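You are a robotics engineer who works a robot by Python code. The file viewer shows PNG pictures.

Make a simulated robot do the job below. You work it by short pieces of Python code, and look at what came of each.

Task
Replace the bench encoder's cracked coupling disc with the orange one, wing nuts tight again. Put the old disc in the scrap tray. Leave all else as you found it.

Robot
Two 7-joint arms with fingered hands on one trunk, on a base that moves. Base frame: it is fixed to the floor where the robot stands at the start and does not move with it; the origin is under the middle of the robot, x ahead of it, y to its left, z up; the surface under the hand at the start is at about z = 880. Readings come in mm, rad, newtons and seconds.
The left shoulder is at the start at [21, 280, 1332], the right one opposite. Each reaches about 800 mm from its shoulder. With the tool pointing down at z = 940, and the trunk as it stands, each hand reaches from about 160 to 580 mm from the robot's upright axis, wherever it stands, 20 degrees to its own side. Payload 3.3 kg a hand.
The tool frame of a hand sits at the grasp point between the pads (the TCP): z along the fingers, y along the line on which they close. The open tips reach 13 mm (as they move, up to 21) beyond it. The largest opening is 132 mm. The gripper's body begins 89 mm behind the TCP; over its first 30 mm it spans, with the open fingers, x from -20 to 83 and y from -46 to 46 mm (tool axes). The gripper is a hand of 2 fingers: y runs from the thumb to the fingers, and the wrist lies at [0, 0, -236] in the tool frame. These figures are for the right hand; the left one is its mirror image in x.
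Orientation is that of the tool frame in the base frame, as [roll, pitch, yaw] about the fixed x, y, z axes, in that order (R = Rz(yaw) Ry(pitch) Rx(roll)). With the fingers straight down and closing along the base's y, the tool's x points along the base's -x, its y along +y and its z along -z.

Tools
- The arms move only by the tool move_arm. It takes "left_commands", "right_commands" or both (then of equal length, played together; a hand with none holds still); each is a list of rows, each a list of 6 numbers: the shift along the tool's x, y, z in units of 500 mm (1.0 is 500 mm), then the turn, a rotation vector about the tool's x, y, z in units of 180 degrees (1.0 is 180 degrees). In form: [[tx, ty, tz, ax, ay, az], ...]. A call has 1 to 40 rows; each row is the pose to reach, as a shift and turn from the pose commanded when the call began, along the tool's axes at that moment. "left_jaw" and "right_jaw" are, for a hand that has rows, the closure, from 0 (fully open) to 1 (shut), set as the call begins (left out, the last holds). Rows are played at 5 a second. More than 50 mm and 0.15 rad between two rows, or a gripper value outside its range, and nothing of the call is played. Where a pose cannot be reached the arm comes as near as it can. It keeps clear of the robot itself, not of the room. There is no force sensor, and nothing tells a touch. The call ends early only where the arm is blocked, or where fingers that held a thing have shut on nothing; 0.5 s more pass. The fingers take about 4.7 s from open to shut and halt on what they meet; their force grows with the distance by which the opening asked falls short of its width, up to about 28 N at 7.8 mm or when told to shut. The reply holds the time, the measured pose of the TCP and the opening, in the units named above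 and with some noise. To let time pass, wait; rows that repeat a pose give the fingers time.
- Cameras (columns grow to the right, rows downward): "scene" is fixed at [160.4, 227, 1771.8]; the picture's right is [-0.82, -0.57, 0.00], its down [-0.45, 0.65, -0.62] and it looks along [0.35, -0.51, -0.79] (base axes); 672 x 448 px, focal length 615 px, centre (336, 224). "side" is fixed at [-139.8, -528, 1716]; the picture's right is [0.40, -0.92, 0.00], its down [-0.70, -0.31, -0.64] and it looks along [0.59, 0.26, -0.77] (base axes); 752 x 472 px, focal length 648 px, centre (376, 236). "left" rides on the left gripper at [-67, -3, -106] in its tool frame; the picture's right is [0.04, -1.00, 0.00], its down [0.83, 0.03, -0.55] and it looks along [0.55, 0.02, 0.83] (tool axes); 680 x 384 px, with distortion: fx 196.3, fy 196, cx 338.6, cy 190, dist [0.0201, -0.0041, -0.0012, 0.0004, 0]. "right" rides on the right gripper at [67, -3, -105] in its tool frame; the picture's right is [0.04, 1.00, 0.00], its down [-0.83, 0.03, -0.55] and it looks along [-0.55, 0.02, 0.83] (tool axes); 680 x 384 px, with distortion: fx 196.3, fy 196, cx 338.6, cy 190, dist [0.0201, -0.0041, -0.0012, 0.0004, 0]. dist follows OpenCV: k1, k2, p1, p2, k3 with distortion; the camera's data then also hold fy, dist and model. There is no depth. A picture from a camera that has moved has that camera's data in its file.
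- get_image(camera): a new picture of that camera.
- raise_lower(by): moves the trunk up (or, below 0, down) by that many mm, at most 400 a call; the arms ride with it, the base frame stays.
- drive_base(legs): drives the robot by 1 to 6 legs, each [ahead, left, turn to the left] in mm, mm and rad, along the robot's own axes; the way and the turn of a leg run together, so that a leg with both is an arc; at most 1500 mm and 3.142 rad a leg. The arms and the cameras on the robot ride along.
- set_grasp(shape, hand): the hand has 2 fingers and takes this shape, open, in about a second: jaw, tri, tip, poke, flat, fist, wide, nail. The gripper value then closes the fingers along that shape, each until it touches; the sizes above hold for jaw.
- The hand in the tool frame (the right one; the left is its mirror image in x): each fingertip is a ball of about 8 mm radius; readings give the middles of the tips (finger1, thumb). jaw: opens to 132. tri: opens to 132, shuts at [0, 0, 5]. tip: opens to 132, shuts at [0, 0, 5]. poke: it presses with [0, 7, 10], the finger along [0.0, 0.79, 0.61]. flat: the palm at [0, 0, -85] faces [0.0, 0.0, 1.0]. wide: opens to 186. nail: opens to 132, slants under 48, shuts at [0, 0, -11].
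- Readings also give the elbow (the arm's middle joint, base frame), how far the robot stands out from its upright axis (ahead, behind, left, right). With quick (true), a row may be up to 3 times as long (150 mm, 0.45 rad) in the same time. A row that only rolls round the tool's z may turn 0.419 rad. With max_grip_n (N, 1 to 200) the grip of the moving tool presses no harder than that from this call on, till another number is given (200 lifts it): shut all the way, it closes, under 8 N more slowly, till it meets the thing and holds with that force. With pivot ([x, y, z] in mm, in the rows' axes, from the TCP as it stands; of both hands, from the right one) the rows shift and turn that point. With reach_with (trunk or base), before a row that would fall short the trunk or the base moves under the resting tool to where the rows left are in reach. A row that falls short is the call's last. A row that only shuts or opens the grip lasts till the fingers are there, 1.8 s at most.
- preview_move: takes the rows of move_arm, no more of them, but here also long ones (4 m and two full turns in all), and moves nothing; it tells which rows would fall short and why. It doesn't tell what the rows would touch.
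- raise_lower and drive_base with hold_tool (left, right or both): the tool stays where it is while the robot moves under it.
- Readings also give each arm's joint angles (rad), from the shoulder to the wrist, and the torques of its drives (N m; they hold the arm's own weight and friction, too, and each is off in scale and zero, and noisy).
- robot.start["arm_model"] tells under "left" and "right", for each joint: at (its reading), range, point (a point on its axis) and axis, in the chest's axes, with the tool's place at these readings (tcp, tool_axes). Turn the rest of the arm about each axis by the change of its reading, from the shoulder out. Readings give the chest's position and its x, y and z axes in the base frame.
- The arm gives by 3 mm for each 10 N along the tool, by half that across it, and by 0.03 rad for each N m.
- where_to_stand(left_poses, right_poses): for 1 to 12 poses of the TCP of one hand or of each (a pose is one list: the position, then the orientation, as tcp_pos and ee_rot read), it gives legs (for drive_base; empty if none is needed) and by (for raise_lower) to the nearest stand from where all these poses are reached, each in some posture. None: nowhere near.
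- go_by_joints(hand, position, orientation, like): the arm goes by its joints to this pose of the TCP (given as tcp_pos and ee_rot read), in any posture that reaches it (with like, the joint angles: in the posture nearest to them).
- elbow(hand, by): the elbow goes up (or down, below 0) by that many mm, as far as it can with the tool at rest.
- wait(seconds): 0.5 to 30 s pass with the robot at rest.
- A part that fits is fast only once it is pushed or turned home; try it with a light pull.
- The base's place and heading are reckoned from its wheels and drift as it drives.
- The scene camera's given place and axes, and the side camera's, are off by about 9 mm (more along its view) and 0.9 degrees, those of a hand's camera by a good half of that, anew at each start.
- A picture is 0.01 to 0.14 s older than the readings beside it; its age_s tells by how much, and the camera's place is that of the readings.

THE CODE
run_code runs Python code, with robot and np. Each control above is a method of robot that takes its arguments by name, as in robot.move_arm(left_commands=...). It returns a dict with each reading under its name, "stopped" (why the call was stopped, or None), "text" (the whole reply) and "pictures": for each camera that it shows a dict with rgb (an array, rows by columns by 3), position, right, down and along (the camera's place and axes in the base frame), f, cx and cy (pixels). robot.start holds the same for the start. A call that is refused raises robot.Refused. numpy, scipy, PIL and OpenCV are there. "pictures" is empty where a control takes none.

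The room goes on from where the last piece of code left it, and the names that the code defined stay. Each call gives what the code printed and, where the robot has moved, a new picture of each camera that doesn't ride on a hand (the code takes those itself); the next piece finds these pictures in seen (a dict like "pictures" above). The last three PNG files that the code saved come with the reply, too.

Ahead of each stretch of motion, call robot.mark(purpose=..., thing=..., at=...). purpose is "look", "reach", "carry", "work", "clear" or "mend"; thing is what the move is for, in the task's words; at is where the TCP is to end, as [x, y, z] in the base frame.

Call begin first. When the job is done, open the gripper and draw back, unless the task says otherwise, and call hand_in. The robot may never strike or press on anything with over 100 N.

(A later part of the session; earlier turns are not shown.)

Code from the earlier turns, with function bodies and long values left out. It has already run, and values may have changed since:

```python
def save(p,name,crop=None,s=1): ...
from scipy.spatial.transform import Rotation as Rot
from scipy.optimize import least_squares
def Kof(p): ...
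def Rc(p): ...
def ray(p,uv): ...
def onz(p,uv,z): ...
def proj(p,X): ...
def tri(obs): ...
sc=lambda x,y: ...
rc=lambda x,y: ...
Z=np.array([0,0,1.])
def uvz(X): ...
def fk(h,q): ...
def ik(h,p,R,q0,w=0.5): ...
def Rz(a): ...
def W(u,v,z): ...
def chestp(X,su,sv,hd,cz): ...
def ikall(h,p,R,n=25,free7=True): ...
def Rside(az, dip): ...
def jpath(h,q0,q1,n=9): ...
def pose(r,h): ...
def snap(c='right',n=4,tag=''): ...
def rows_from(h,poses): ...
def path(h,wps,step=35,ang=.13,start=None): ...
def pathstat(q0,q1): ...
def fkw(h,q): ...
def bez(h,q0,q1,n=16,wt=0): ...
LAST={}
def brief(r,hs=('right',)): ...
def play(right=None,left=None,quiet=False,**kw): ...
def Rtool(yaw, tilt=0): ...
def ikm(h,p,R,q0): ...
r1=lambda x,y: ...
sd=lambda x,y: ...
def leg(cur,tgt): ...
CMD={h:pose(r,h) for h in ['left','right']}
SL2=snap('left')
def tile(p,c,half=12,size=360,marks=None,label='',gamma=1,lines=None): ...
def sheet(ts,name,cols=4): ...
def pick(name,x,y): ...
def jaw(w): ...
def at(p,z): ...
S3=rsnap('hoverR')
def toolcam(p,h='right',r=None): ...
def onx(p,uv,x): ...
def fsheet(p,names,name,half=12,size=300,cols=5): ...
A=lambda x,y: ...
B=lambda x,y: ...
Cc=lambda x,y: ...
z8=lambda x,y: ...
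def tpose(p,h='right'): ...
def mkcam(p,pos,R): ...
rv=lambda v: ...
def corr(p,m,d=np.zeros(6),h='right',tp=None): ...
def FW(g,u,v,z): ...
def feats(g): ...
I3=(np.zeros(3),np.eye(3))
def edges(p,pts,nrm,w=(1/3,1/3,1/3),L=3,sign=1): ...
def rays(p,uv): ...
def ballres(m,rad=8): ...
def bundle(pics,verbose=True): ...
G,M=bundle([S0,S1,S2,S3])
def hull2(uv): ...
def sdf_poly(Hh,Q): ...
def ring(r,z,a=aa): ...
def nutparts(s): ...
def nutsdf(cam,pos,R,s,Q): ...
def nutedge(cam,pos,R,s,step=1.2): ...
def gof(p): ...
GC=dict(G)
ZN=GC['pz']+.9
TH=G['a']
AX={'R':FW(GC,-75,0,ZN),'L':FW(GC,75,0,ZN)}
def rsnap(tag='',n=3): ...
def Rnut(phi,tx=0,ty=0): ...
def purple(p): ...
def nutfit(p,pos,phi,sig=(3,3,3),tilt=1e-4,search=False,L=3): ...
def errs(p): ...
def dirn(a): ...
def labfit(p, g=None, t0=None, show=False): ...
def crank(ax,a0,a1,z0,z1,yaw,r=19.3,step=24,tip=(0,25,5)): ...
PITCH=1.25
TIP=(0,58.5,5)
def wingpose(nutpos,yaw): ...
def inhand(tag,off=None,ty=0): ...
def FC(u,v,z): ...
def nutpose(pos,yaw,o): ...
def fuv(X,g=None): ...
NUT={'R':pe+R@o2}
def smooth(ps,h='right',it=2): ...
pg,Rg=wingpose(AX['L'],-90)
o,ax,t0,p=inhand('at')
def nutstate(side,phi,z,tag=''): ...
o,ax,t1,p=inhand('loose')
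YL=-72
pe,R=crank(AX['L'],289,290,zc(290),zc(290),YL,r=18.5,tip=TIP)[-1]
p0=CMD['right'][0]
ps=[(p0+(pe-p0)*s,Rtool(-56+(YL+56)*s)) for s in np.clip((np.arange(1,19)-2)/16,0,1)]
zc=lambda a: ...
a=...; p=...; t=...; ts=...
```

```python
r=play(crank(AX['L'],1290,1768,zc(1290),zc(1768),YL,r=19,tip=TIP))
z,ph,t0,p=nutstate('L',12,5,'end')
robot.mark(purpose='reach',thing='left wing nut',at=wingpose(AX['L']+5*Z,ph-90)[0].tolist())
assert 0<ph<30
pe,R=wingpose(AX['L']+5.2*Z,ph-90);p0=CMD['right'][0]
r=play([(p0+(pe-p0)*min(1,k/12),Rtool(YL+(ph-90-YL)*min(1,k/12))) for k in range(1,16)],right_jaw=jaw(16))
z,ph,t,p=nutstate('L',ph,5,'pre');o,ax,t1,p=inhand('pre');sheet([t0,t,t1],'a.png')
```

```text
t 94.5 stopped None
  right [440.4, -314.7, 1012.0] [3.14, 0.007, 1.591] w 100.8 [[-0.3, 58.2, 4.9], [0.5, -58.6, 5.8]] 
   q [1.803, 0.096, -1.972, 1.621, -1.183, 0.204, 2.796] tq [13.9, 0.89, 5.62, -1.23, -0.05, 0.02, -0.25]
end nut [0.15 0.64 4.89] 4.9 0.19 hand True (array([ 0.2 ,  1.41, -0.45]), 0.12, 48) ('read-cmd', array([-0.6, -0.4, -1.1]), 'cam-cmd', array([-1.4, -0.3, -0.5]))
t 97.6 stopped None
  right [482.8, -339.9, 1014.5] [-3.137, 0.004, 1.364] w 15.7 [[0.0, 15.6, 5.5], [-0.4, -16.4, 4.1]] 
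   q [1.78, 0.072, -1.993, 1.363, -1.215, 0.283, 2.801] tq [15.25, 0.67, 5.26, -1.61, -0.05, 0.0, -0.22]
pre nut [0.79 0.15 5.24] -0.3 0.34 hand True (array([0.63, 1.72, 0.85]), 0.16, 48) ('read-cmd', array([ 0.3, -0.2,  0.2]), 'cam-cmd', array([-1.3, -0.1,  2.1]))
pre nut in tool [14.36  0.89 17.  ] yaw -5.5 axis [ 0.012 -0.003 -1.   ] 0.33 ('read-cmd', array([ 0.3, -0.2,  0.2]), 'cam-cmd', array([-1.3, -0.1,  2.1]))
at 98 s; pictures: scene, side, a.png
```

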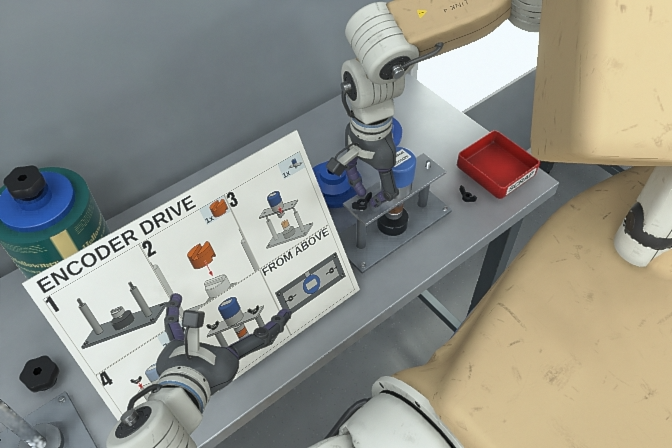

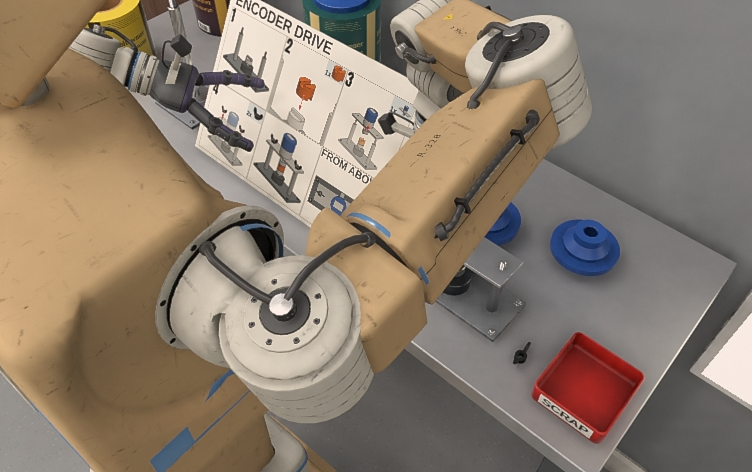

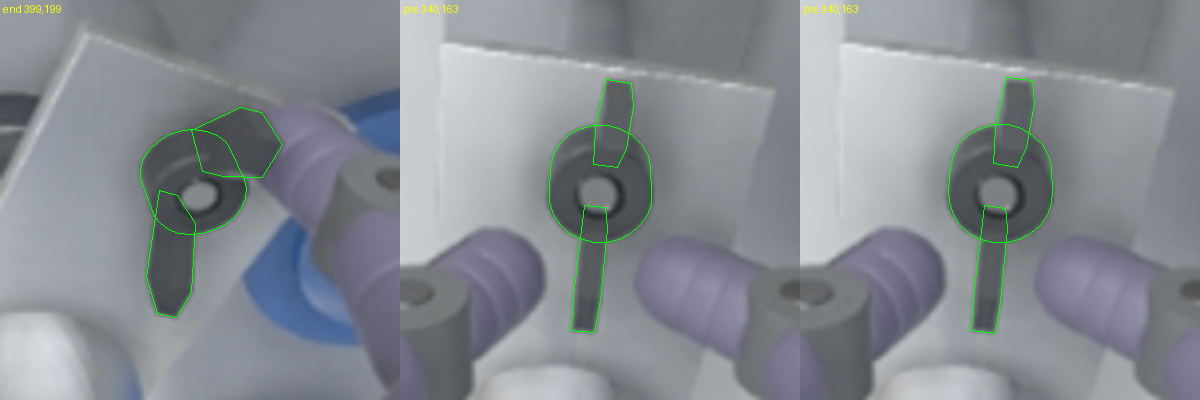

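```python
pe=pe+.6*R[:,1]+.5*Z
r=play([(pe,R)]*4,right_jaw=1,max_grip_n=200)
o,ax,t1,p=inhand('pinch')
robot.mark(purpose='carry',thing='left wing nut',at=nutpose(FC(45,-84,883),0,o)[0].tolist())
r=play([(pe+2.5*Z,R),(pe+5*Z,R)])
o1,ax,t2,p=inhand('up5',o);ts=[t1,t2]
if o1[2]-o[2]<2.2 and abs(ax[0])<.15:
    o=o1
    ps=smooth(path('right',[(pe+11*Z,None,3),(pe+22*Z,None,8),(*nutpose(FC(70,-60,ZN+26),-60,o),18),(*nutpose(FC(52,-100,ZN-10),-10,o),25),(*nutpose(FC(45,-88,905),0,o),25),(*nutpose(FC(45,-84,890),0,o),8)]),it=1)
    r=play(ps)
    o,ax,t3,p=inhand('low',o);ts.append(t3);save(p,'r.png',s=2)
sheet(ts,'a.png')
```

```text
t 99.1 stopped None
  right [482.3, -338.4, 1015.2] [-3.137, 0.004, 1.364] w 0.0 [[0.5, 6.7, 4.4], [-0.3, -6.6, 4.7]] 
   q [1.78, 0.07, -1.993, 1.356, -1.213, 0.284, 2.796] tq [15.75, 0.52, 4.93, -2.19, -0.12, -0.03, -0.2]
pinch nut in tool [13.92 -0.54 15.5 ] yaw 0.2 axis [ 0.017  0.064 -0.998] 0.27 ('read-cmd', array([-0.8,  1.4,  0.4]), 'cam-cmd', array([-1.4, -1.2,  0.2]))
t 99.8 stopped None
  right [482.2, -339.4, 1019.8] [-3.139, 0.004, 1.364] w 0.0 [[0.5, 6.7, 4.4], [-0.3, -6.6, 4.7]] 
   q [1.791, 0.073, -1.988, 1.361, -1.222, 0.29, 2.796] tq [16.14, 1.01, 5.1, -1.91, -0.3, -0.01, -0.23]
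up5 nut in tool [14.05 -0.56 15.35] yaw 0.2 axis [ 0.012  0.067 -0.998] 0.28 ('read-cmd', array([-0.9,  0.4,  0. ]), 'cam-cmd', array([-0.9, -1.2,  1.5]))
t 104.3 stopped None
  right [410.9, -332.1, 906.0] [-3.139, -0.002, 2.845] w 0.0 [[0.5, 6.7, 4.4], [-0.3, -6.6, 4.7]] 
   q [1.66, 0.082, -2.246, 1.644, -0.901, 0.04, 1.566] tq [14.56, 0.47, 4.75, -0.43, -0.05, -0.04, -0.21]
low nut in tool [14.06 -0.62 14.98] yaw 0.4 axis [ 0.019  0.075 -0.997] 0.2 ('read-cmd', array([0.4, 0.4, 0.6]), 'cam-cmd', array([ 0.2, -0.3,  2.2]))
at 104 s; pictures: scene, side, r.png, a.png
```

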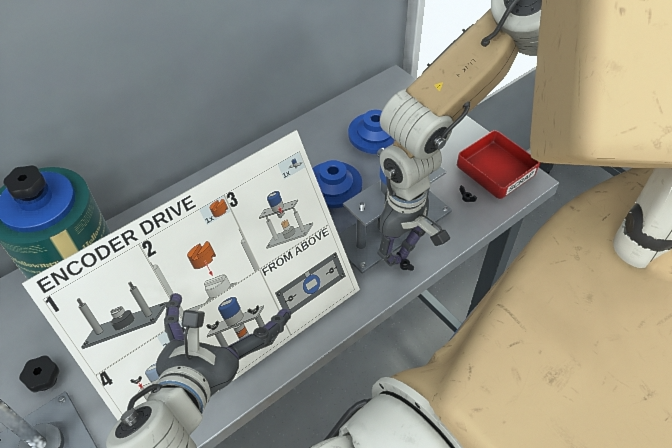

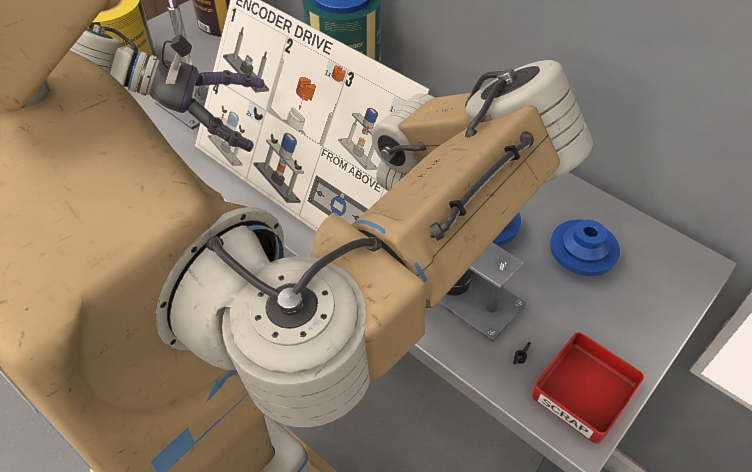

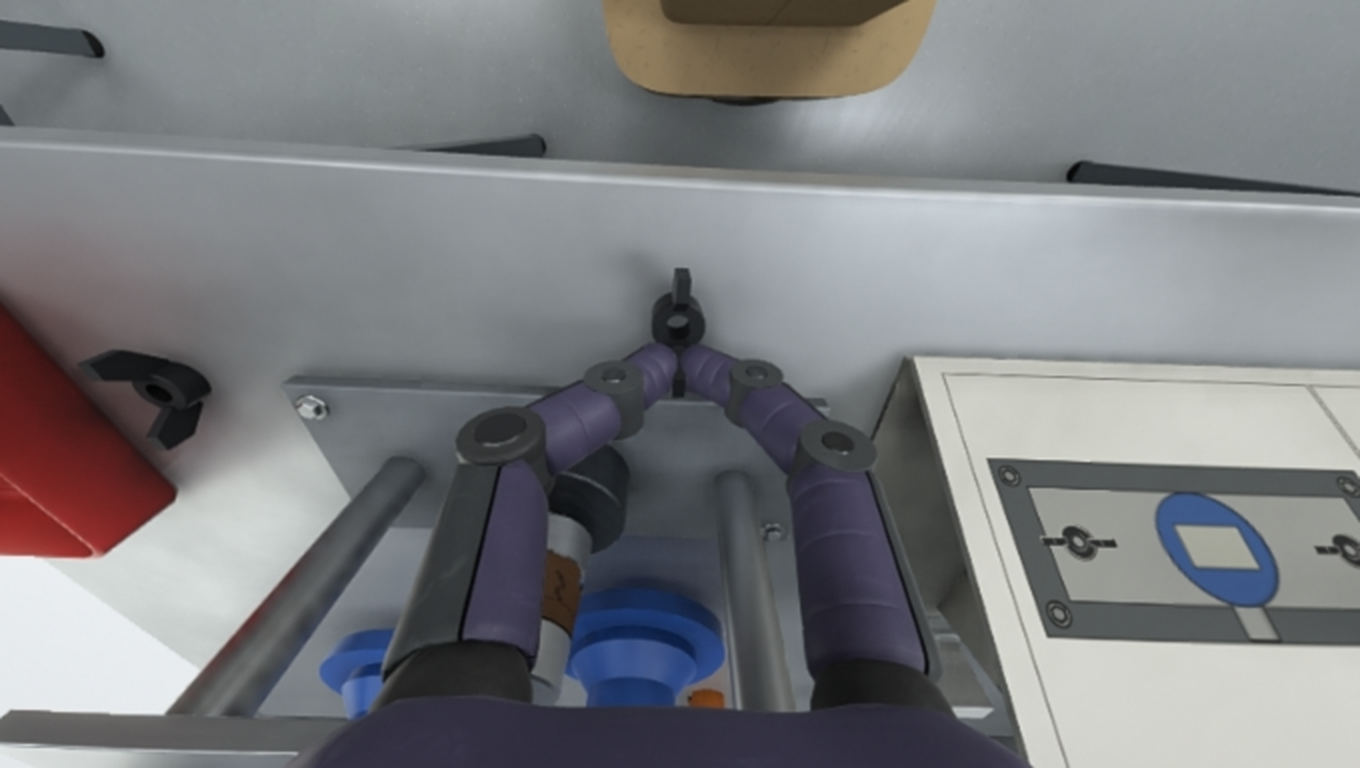

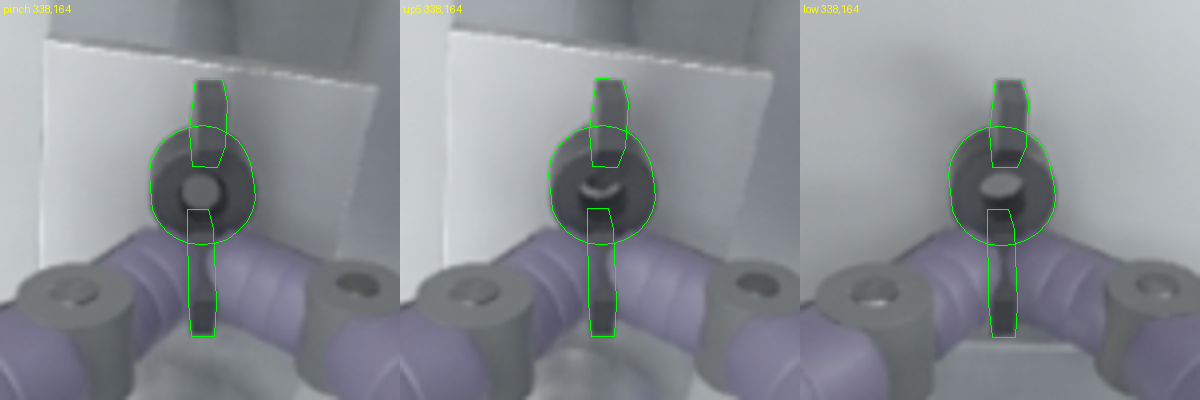

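```python
pe,R=nutpose(FC(45,-84,883.2),0,o)
r=play(path('right',[(pe,R,3.5)]))
robot.mark(purpose='clear',thing='left wing nut',at=(pe+25*Z).tolist())
r=play([(pe,R)]*3,right_jaw=jaw(20))
o2,ax,t2,p=inhand('released',o);sheet([t2],'a.png');NUT['L']=pe+R@o2;print(fuv(NUT['L']));REF_FRONT=p
RLG=Rside(TH+np.radians(-50),np.radians(25));HD=RLG[:,2]*[1,1,0];HD/=np.linalg.norm(HD)
PG=FC(0,0,1050)-5*RLG[:,2]
def pad(ps,n,h,front=0): ps=[CMD[h]]*front+ps;return ps+[ps[-1]]*(n-len(ps))
WATCH=(FC(-130,-75,990),Rtool(25,15))
pr=smooth(path('right',[(pe+25*Z,None,12),(FC(20,-100,950),None,25),(FC(-70,-105,980),Rtool(10,8),30),(*WATCH,30)]))
pl=smooth(path('left',[(FC(130,-85,1066),RLG,35),(PG-45*HD+8*Z,RLG,25)]),'left')
n=len(pl)+9;pr2,pl2=pad(pr,n,'right'),pad(pl,n,'left',9)
print(len(pr),n,robot.preview_move(right_commands=rows_from('right',pr2),left_commands=rows_from('left',pl2))['text'])
for pk in [(330,-60,1130),(380,-60,1130),(300,-40,1150)]:
    print(robot.preview_move(left_commands=rows_from('left',pl+path('left',[(PG,None),(PG+75*Z,None),(FC(*pk),None)],start=pl[-1])))['text'])
cw=corr(S3,M,tp=WATCH);print(fuv(cw['position']),proj(cw,[FC(-75,0,1005),FC(75,0,1005),FC(0,0,945),FC(0,0,1062),FC(-100,-35,888)]))
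```

```text
t 105.2 stopped None
  right [409.6, -332.9, 897.9] [-3.139, -0.002, 2.845] w 0.0 [[0.5, 6.7, 4.4], [-0.3, -6.6, 4.7]] 
   q [1.614, 0.094, -2.21, 1.618, -0.935, 0.012, 1.536] tq [14.32, -0.48, 4.8, -0.36, -0.05, -0.04, -0.17]
t 106.6 stopped None
  right [409.6, -332.8, 898.1] [-3.139, -0.001, 2.844] w 21.1 [[-0.5, 18.3, 4.5], [-0.1, -18.5, 3.6]] 
   q [1.616, 0.094, -2.21, 1.62, -0.934, 0.012, 1.538] tq [14.14, -0.24, 4.84, -0.66, -0.1, 0.04, -0.22]
released nut in tool [13.78 -0.71 16.54] yaw 1.7 axis [ 0.002  0.001 -1.   ] 0.16 ('read-cmd', array([-0.9, -0.4, -0.1]), 'cam-cmd', array([ 0.6, -0.1,  1.5]))
[ 44.911 -83.72  881.638]
12 21 every row is in reach
left fingertips at the last pose, as now bent (base frame): [[513.0, -326.0, 1060.0], [376.0, -385.0, 1060.0]]
right fingertips at the last pose, as now bent (base frame): [[353.0, -481.0, 985.0], [358.0, -517.0, 986.0]]
left hand would fall short: row 12, 13, 14, 15, 16, 17, 18, 19, 20, 21, 22, 23, 24, 25, 26, 27 (row 12: the arm would meet the other arm; short by 18.0 mm and 0.0 rad; another posture of the arm reaches the last pose; with reach_with the robot looks for a place from which the rows are in reach)
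left fingertips at the last pose, as now bent (base frame): [[571.0, -38.0, 1130.0], [434.0, -97.0, 1129.0]]
left hand would fall short: row 12, 13, 14, 15, 16, 17, 18, 19, 20, 21, 22, 23, 24, 25, 26, 27, 28 (row 12: the arm would meet the other arm; short by 18.0 mm and 0.0 rad; another posture of the arm reaches the last pose; with reach_with the robot looks for a place from which the rows are in reach)
left fingertips at the last pose, as now bent (base frame): [[585.0, 9.0, 1130.0], [448.0, -49.0, 1130.0]]
left hand would fall short: row 12, 13, 14, 15, 16, 17, 18, 19, 20, 21, 22, 23, 24, 25, 26 (row 12: the arm would meet the other arm; short by 18.0 mm and 0.0 rad; the last pose is in reach with the trunk moved by -50.0 mm; with reach_with the robot looks for a place from which the rows are in reach)
left fingertips at the last pose, as now bent (base frame): [[581.0, -73.0, 1150.0], [444.0, -131.0, 1149.0]]
[-172.374 -161.744 1077.151] [[352.991 262.574]
 [460.637 286.53 ]
 [401.857 227.322]
 [428.094 342.796]
 [346.665 151.261]]
at 107 s; pictures: scene, side, a.png
```

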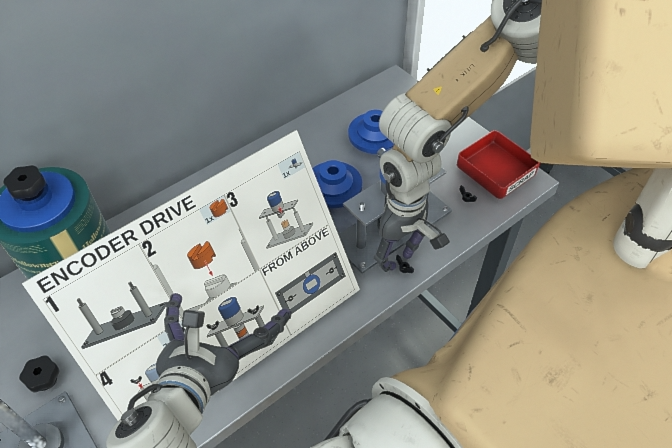

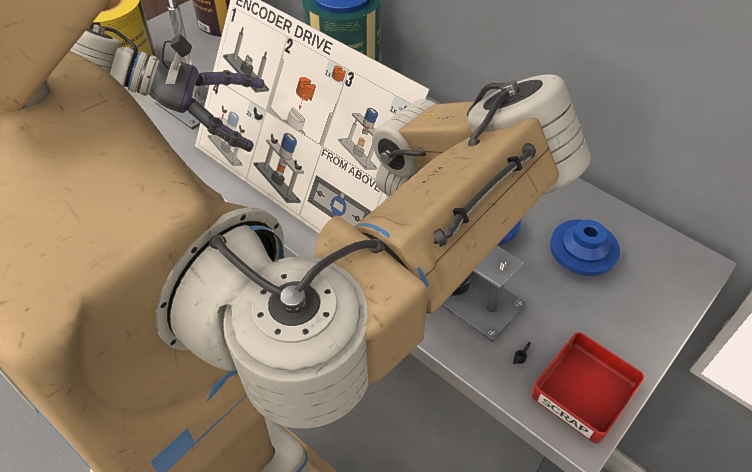

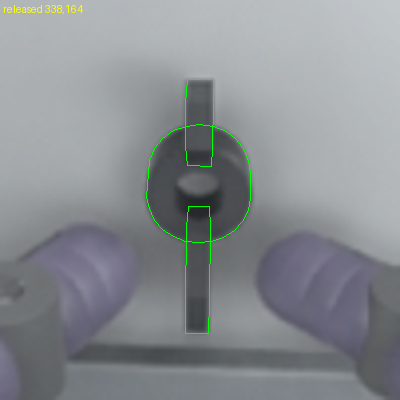

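```python
WATCH=(FC(-112,-85,980),Rtool(44,15))
cw=corr(S3,M,tp=WATCH);print(fuv(cw['position']),proj(cw,[FC(-75,0,1005),FC(75,0,1005),FC(0,0,945),FC(0,0,1062),FC(-100,-35,888)]))
pr=smooth(path('right',[(pe+25*Z,None,12),(FC(20,-100,950),None,25),(FC(-65,-112,975),Rtool(22,8),30),(*WATCH,30)],ang=.14))
n=len(pl)+9;pr2,pl2=pad(pr,n,'right'),pad(pl,n,'left',9)
pv=robot.preview_move(right_commands=rows_from('right',pr2),left_commands=rows_from('left',pl2))['text'];print(len(pr),pv)
if pv.startswith('every'):
    robot.mark(purpose='reach',thing='encoder',at=PG.tolist())
    r=play(pr2,pl2,right_jaw=jaw(45),left_jaw=jaw(72))
    def lsnap(tag='',n=4):
        p=snap('left',n,tag);p['r']=LAST['r'];p['cmd']=CMD['left'];return p
    L1=lsnap('pre');W0=rsnap('watch0',6);save(L1,'l.png',s=2);save(W0,'r.png',s=2)
```

```text
[-180.307 -153.223 1067.151] [[298.095 270.004]
 [389.816 300.65 ]
 [350.936 238.498]
 [354.213 355.972]
 [315.086 152.107]]
11 every row is in reach
left fingertips at the last pose, as now bent (base frame): [[513.0, -326.0, 1060.0], [376.0, -385.0, 1060.0]]
right fingertips at the last pose, as now bent (base frame): [[343.0, -462.0, 975.0], [359.0, -495.0, 976.0]]
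t 111.9 stopped None
  right [350.6, -480.9, 980.8] [-3.141, 0.262, -2.668] w 44.9 [[0.0, 30.3, 4.4], [0.1, -30.5, 3.9]] 
   q [1.824, 0.956, -2.178, 2.215, -0.92, -0.234, 0.401] tq [10.23, -2.02, 5.35, 0.27, 0.24, -0.09, -0.18]
  left [442.9, -349.9, 1061.2] [3.132, 1.133, 1.966] w 71.3 [[0.0, 43.0, 5.0], [-0.1, -45.3, 4.5]] 
   q [0.276, -0.065, -0.88, 1.868, -0.15, -0.941, 1.831] tq [8.37, -5.13, 0.82, 7.44, 0.15, 0.71, 0.17]
at 112 s; pictures: scene, side, l.png, r.png
```

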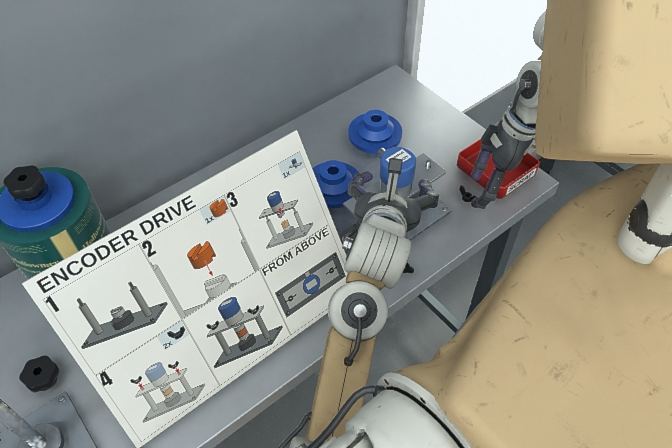

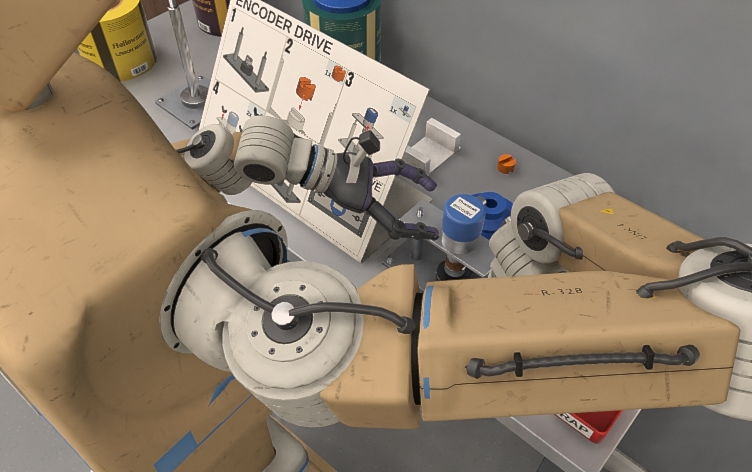

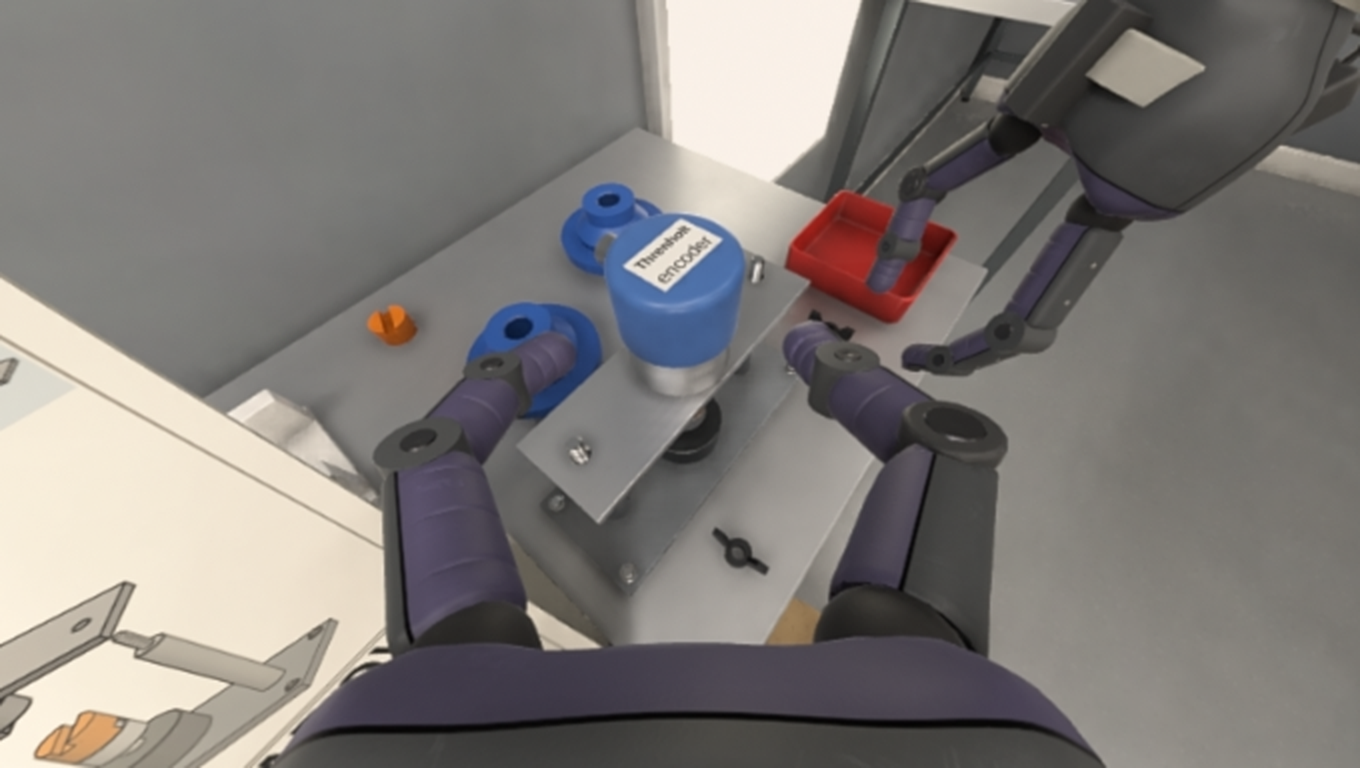

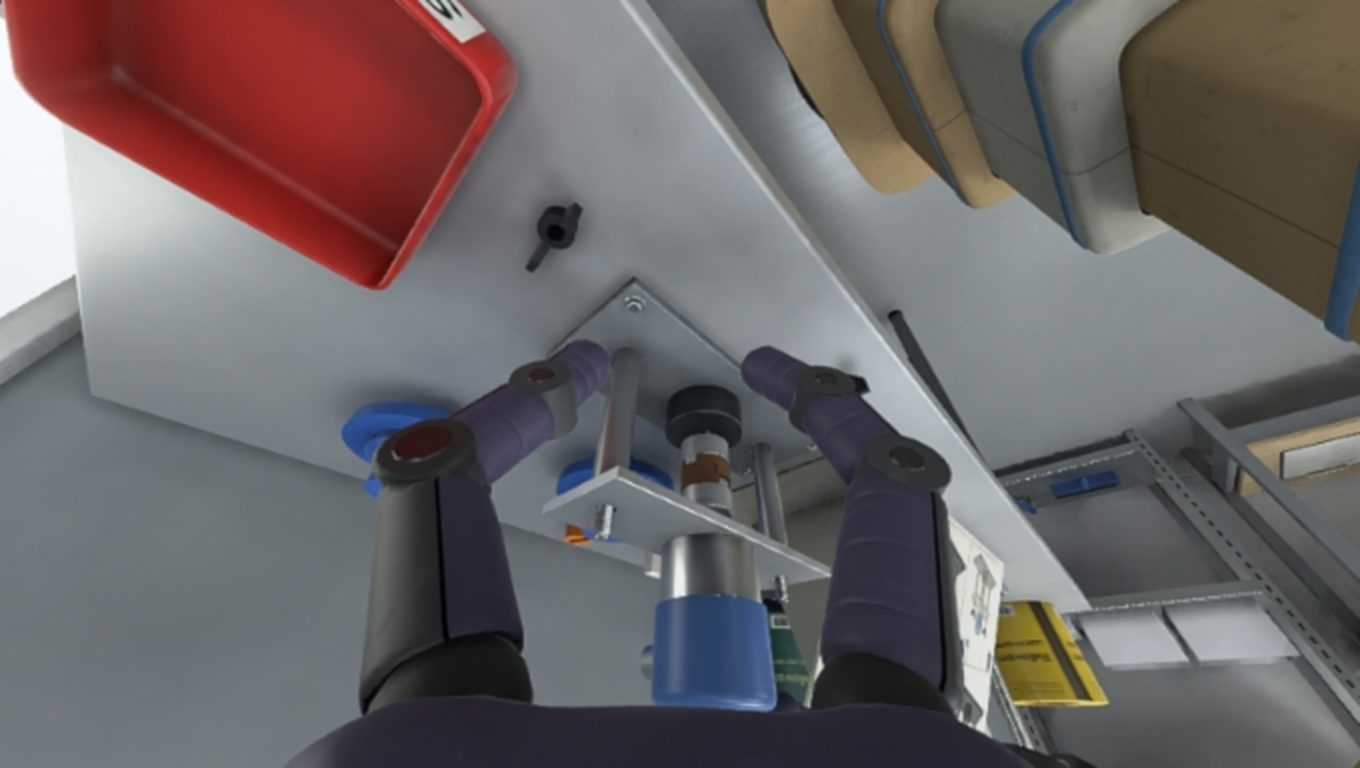

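```python
names=['labBL','labFL','labFR','labBR','pBL','pFL','pFR','scBL','scFL','cone1','cone2','studL','studR']
uvs=[(311,132),(333,145),(360,119),(339,109),(258,222),(299,260),(404,141),(278,250),(314,287),(304,100),(259,164),(288,225),(379,130)]
sheet([tile(L1,u,12,300,label=n) for n,u in zip(names,uvs)],'a.png',5)
BALLL=[];ts=[]
for p,c,rad,a0,a1,X in [(SL2,(230.5,180.5),13.5,-110,20,[0,74,5]),(SL2,(448.5,173),13.8,-200,-90,[0,-74.4,5.2]),(L1,(274.5,178),12.8,-80,40,[0,43.2,5]),(L1,(404.5,173),13,-230,-100,[0,-45,4.7])]:
    a=np.radians(np.linspace(a0,a1,14));n=np.c_[np.cos(a),np.sin(a)]
    e,st=edges(p,np.array(c)+rad*n,n,w=(-.5,0,.5) if X[1]==43.2 else (1/3,1/3,1/3));BALLL.append((e,np.array(X,float)));ts.append(tile(p,c,20,350,marks=e))
sheet(ts,'b.png')
```

```text
at 112 s; pictures: a.png, b.png
```

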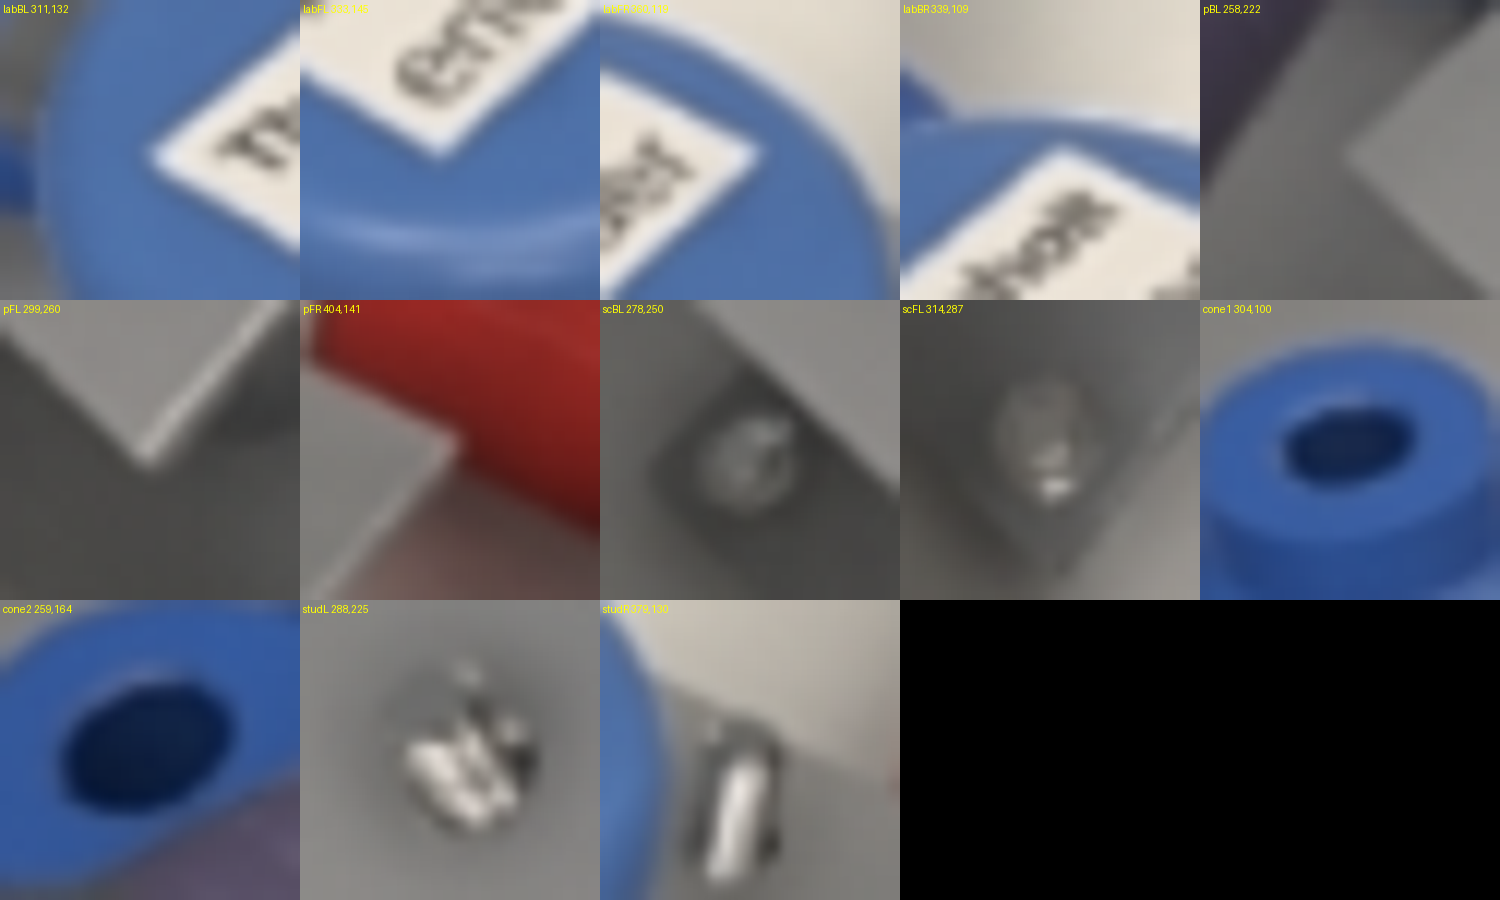

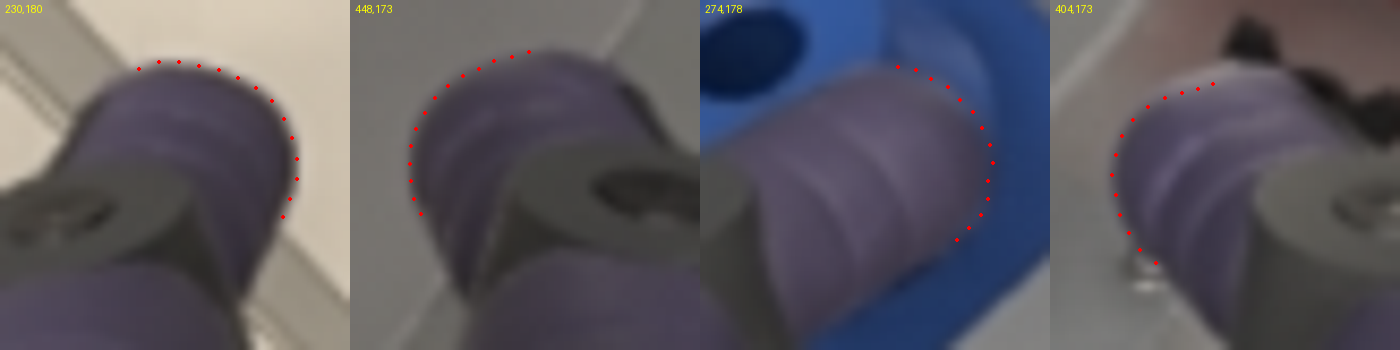

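```python
L1['obs']=dict(labBL=A(143,156),labFL=A(440,164),labFR=A(768,151),labBR=A(1062,143),pBL=A(1343,156),pFL=A(147,474),pFR=A(468,440),scBL=A(747,463),scFL=A(1044,439),cone1=A(1350,446),cone2=A(148,748))
BALLL[3]=(BALLL[3][0][:-3],BALLL[3][1])
def ballresL(m):
    c=corr(L1,m,h='left',tp=I3);return np.concatenate([np.linalg.norm(np.cross(rays(c,e),X-c['position']),axis=1)-8 for e,X in BALLL])
fe=feats(GC)
def f(x):
    c=corr(L1,x[:6],x[6:],'left',L1['cmd'])
    return np.r_[(proj(c,[fe[k] for k in L1['obs']])-np.array(list(L1['obs'].values()))).ravel()/.3,ballresL(x[:6]),x[:6]/np.r_[[5]*3,[.008]*3],x[6:]/np.r_[[4]*3,[.005]*3]]
s=least_squares(f,np.zeros(12),x_scale='jac');ML=s.x[:6];dL=s.x[6:];print(ML,dL,(s.fun[:22]*.3).round(1),ballresL(ML).std())
print('read-cmd',pose(L1['r'],'left')[0]-L1['cmd'][0],Rot.from_matrix(pose(L1['r'],'left')[1]@L1['cmd'][1].T).as_rotvec())
cl=corr(L1,ML,dL,'left',L1['cmd'])
def circ(c,r,n=40): a=np.linspace(0,2*np.pi,n);return c+np.c_[r*np.cos(a),r*np.sin(a),0*a]
sheet([tile(cl,(338,150),60,700,lines=[proj(cl,circ(FC(0,0,z),25.3)) for z in (1059,1021)]),tile(W0['c'],(350,280),90,700,lines=[proj(W0['c'],circ(FC(0,0,z),25.3)) for z in (1059,1021)]+[proj(W0['c'],circ(FC(0,0,z),14)) for z in (934,952)])],'a.png')
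```

```text
[-3.518 -1.21  -7.23  -0.004  0.004 -0.001] [-0.575  0.315  0.542  0.001  0.001  0.002] [ 0.1  0.4  0.1 -0.4  0.   0.   0.3  0.1 -0.2  0.4 -0.5 -0.6 -0.5 -0.   0.1  0.5  0.5  0.4  0.1 -0.5  0.2 -0.2] 0.19376195615348046
read-cmd [-1.841  0.932  1.087] [ 0.003 -0.003  0.001]
at 112 s; pictures: a.png
```

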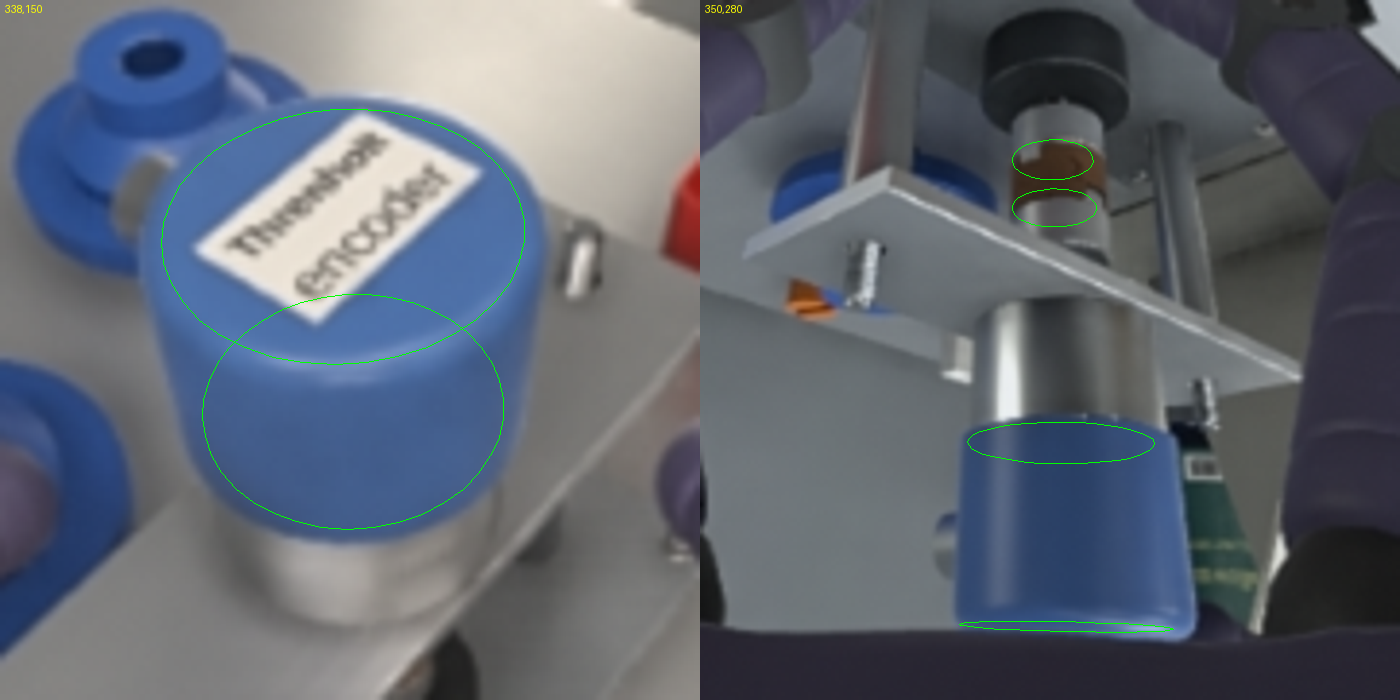

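```python
def rectedges(hu,hv,z,n=12):
    cs=[np.array([b*hv,a*hu,z],float) for a,b in [(-1,-1),(1,-1),(1,1),(-1,1)]]  # fixture axes: x=v, y=u
    X=np.array([a+(b-a)*s for a,b in zip(cs,cs[1:]+cs[:1]) for s in np.linspace(.08,.92,n)]);D=np.array([(b-a)/np.linalg.norm(b-a) for a,b in zip(cs,cs[1:]+cs[:1]) for s in range(n)])
    return X,D
def F2W(X,g=None): g=g or GC;return np.array([g['x'],g['y'],0])+X@Rz(g['a']).T
def labfitL(p,d0=np.zeros(3)):
    X,D=rectedges(GC['lu'],GC['lv'],GC['lz']);D=F2W(X+D)-F2W(X);X=F2W(X);ctr=X.mean(0);d=np.array(d0,float)
    cam=lambda d:corr(p,ML,np.r_[d,dL[3:]],'left',p['cmd'])
    for L in (8,4,2,2):
        c=cam(d);u=proj(c,X);tg=proj(c,X+D)-u;n=np.c_[tg[:,1],-tg[:,0]];n/=np.linalg.norm(n,axis=1)[:,None];n*=np.sign(((u-proj(c,ctr))*n).sum(1))[:,None]
        e,st=edges(p,u,n,w=(-1,0,1) if L>2 else (-1,0,0),L=L);k=st>10
        s=least_squares(lambda y:((proj(cam(y-10),X[k])-e[k])*n[k]).sum(1),d+10,loss='soft_l1',f_scale=.5);d=s.x-10
    p['c']=cam(d);return d.round(2),round(float(s.fun.std()),2)
print(labfitL(L1))
PGc=PG-dL[:3]+.3*HD+.5*RLG[:,1]
r=play(left=path('left',[(PGc-8*HD,RLG,13),(PGc,RLG,4)]))
L2=lsnap('at');d,e=labfitL(L2);print(d,e,'ball mid',fuv(PGc+d+5*RLG[:,2]));save(L2,'l.png',s=2)
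```

```text
(array([-1.24,  1.47,  1.58]), 0.11)
t 113.3 stopped None
  left [463.0, -392.3, 1053.4] [3.132, 1.133, 1.966] w 71.3 [[0.0, 43.0, 5.0], [-0.1, -45.3, 4.5]] 
   q [0.476, -0.096, -0.997, 1.637, -0.12, -0.84, 1.995] tq [11.21, -5.59, 2.05, 7.4, 0.31, 0.59, 0.19]
[0.5  1.35 2.88] 0.14 ball mid [   1.394    1.303 1052.338]
at 113 s; pictures: scene, side, l.png
```

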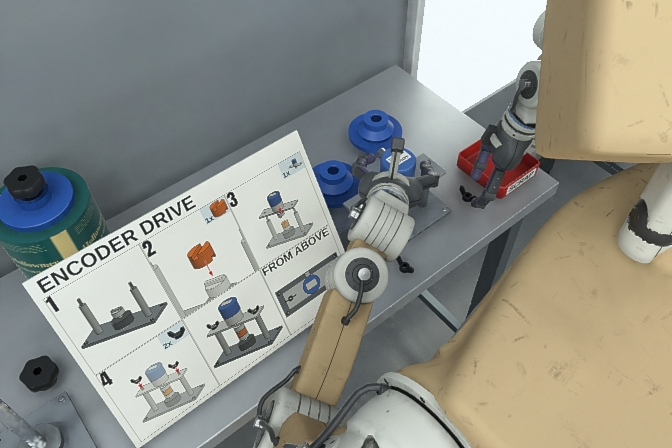

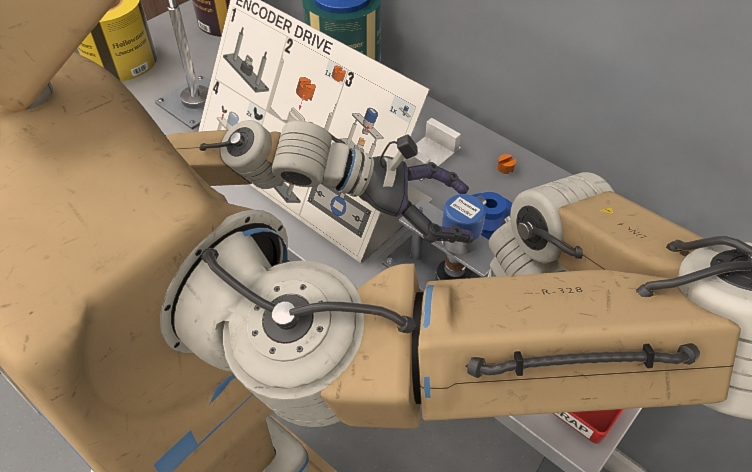

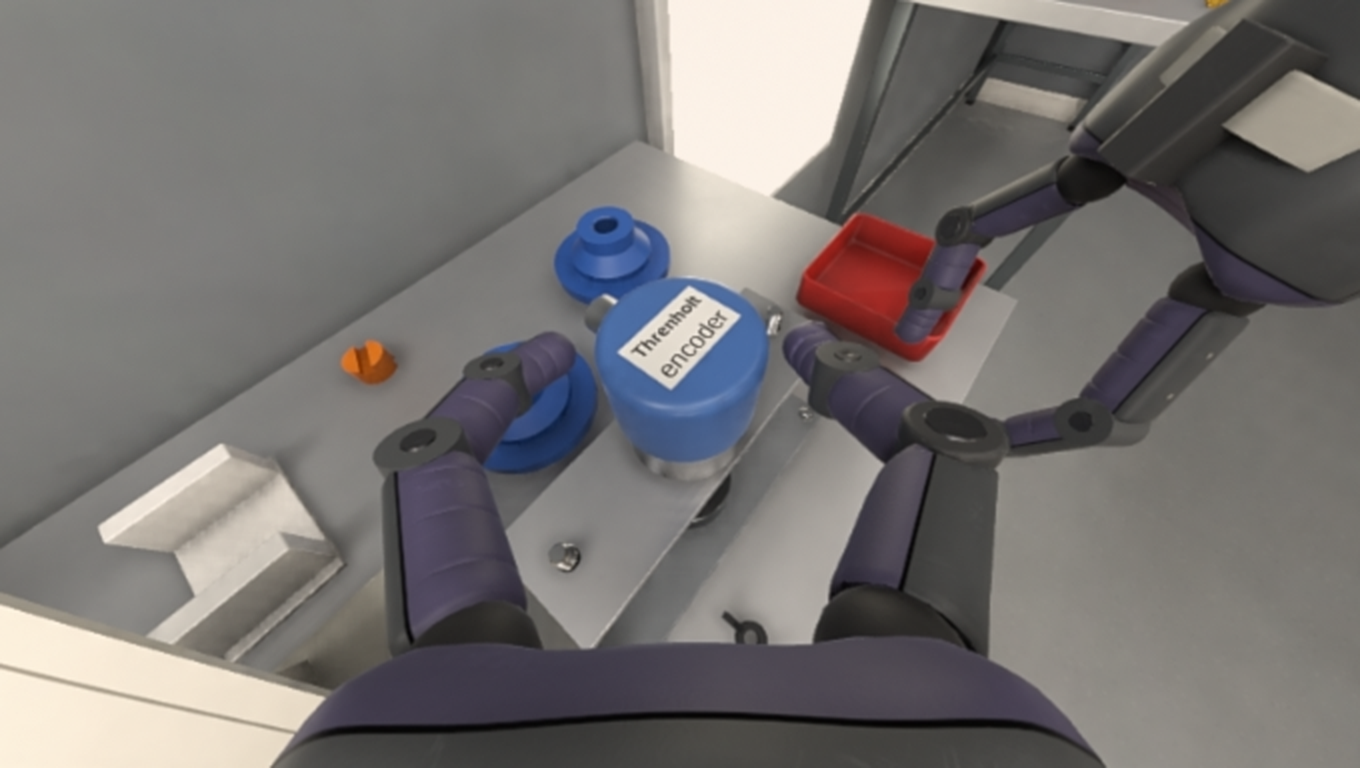

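```python
PGc=PGc-1.2*RLG[:,1]
r=play(left=[(PGc,RLG)]*6,left_jaw=1,max_grip_n=200)
L3=lsnap('gripped');d,e=labfitL(L3);print(d,e,'ball mid',fuv(PGc+d+5*RLG[:,2]),'read-cmd',pose(r,'left')[0]-PGc);save(L3,'l.png',s=2)
W1=rsnap('watch1',6);save(W1,'r.png',(250,160,450,370),5)
```

```text
t 114.9 stopped None
  left [460.8, -393.0, 1053.7] [3.132, 1.133, 1.967] w 49.7 [[-0.3, 32.4, 4.7], [0.1, -32.7, 3.7]] 
   q [0.475, -0.098, -1.0, 1.639, -0.115, -0.843, 1.991] tq [10.95, -5.38, 2.17, 7.5, 0.46, 0.64, 0.16]
[0.35 0.87 3.03] 0.15 ball mid [   0.12     0.38  1052.488] read-cmd [-1.64   0.092  2.129]
at 115 s; pictures: scene, side, l.png, r.png
```

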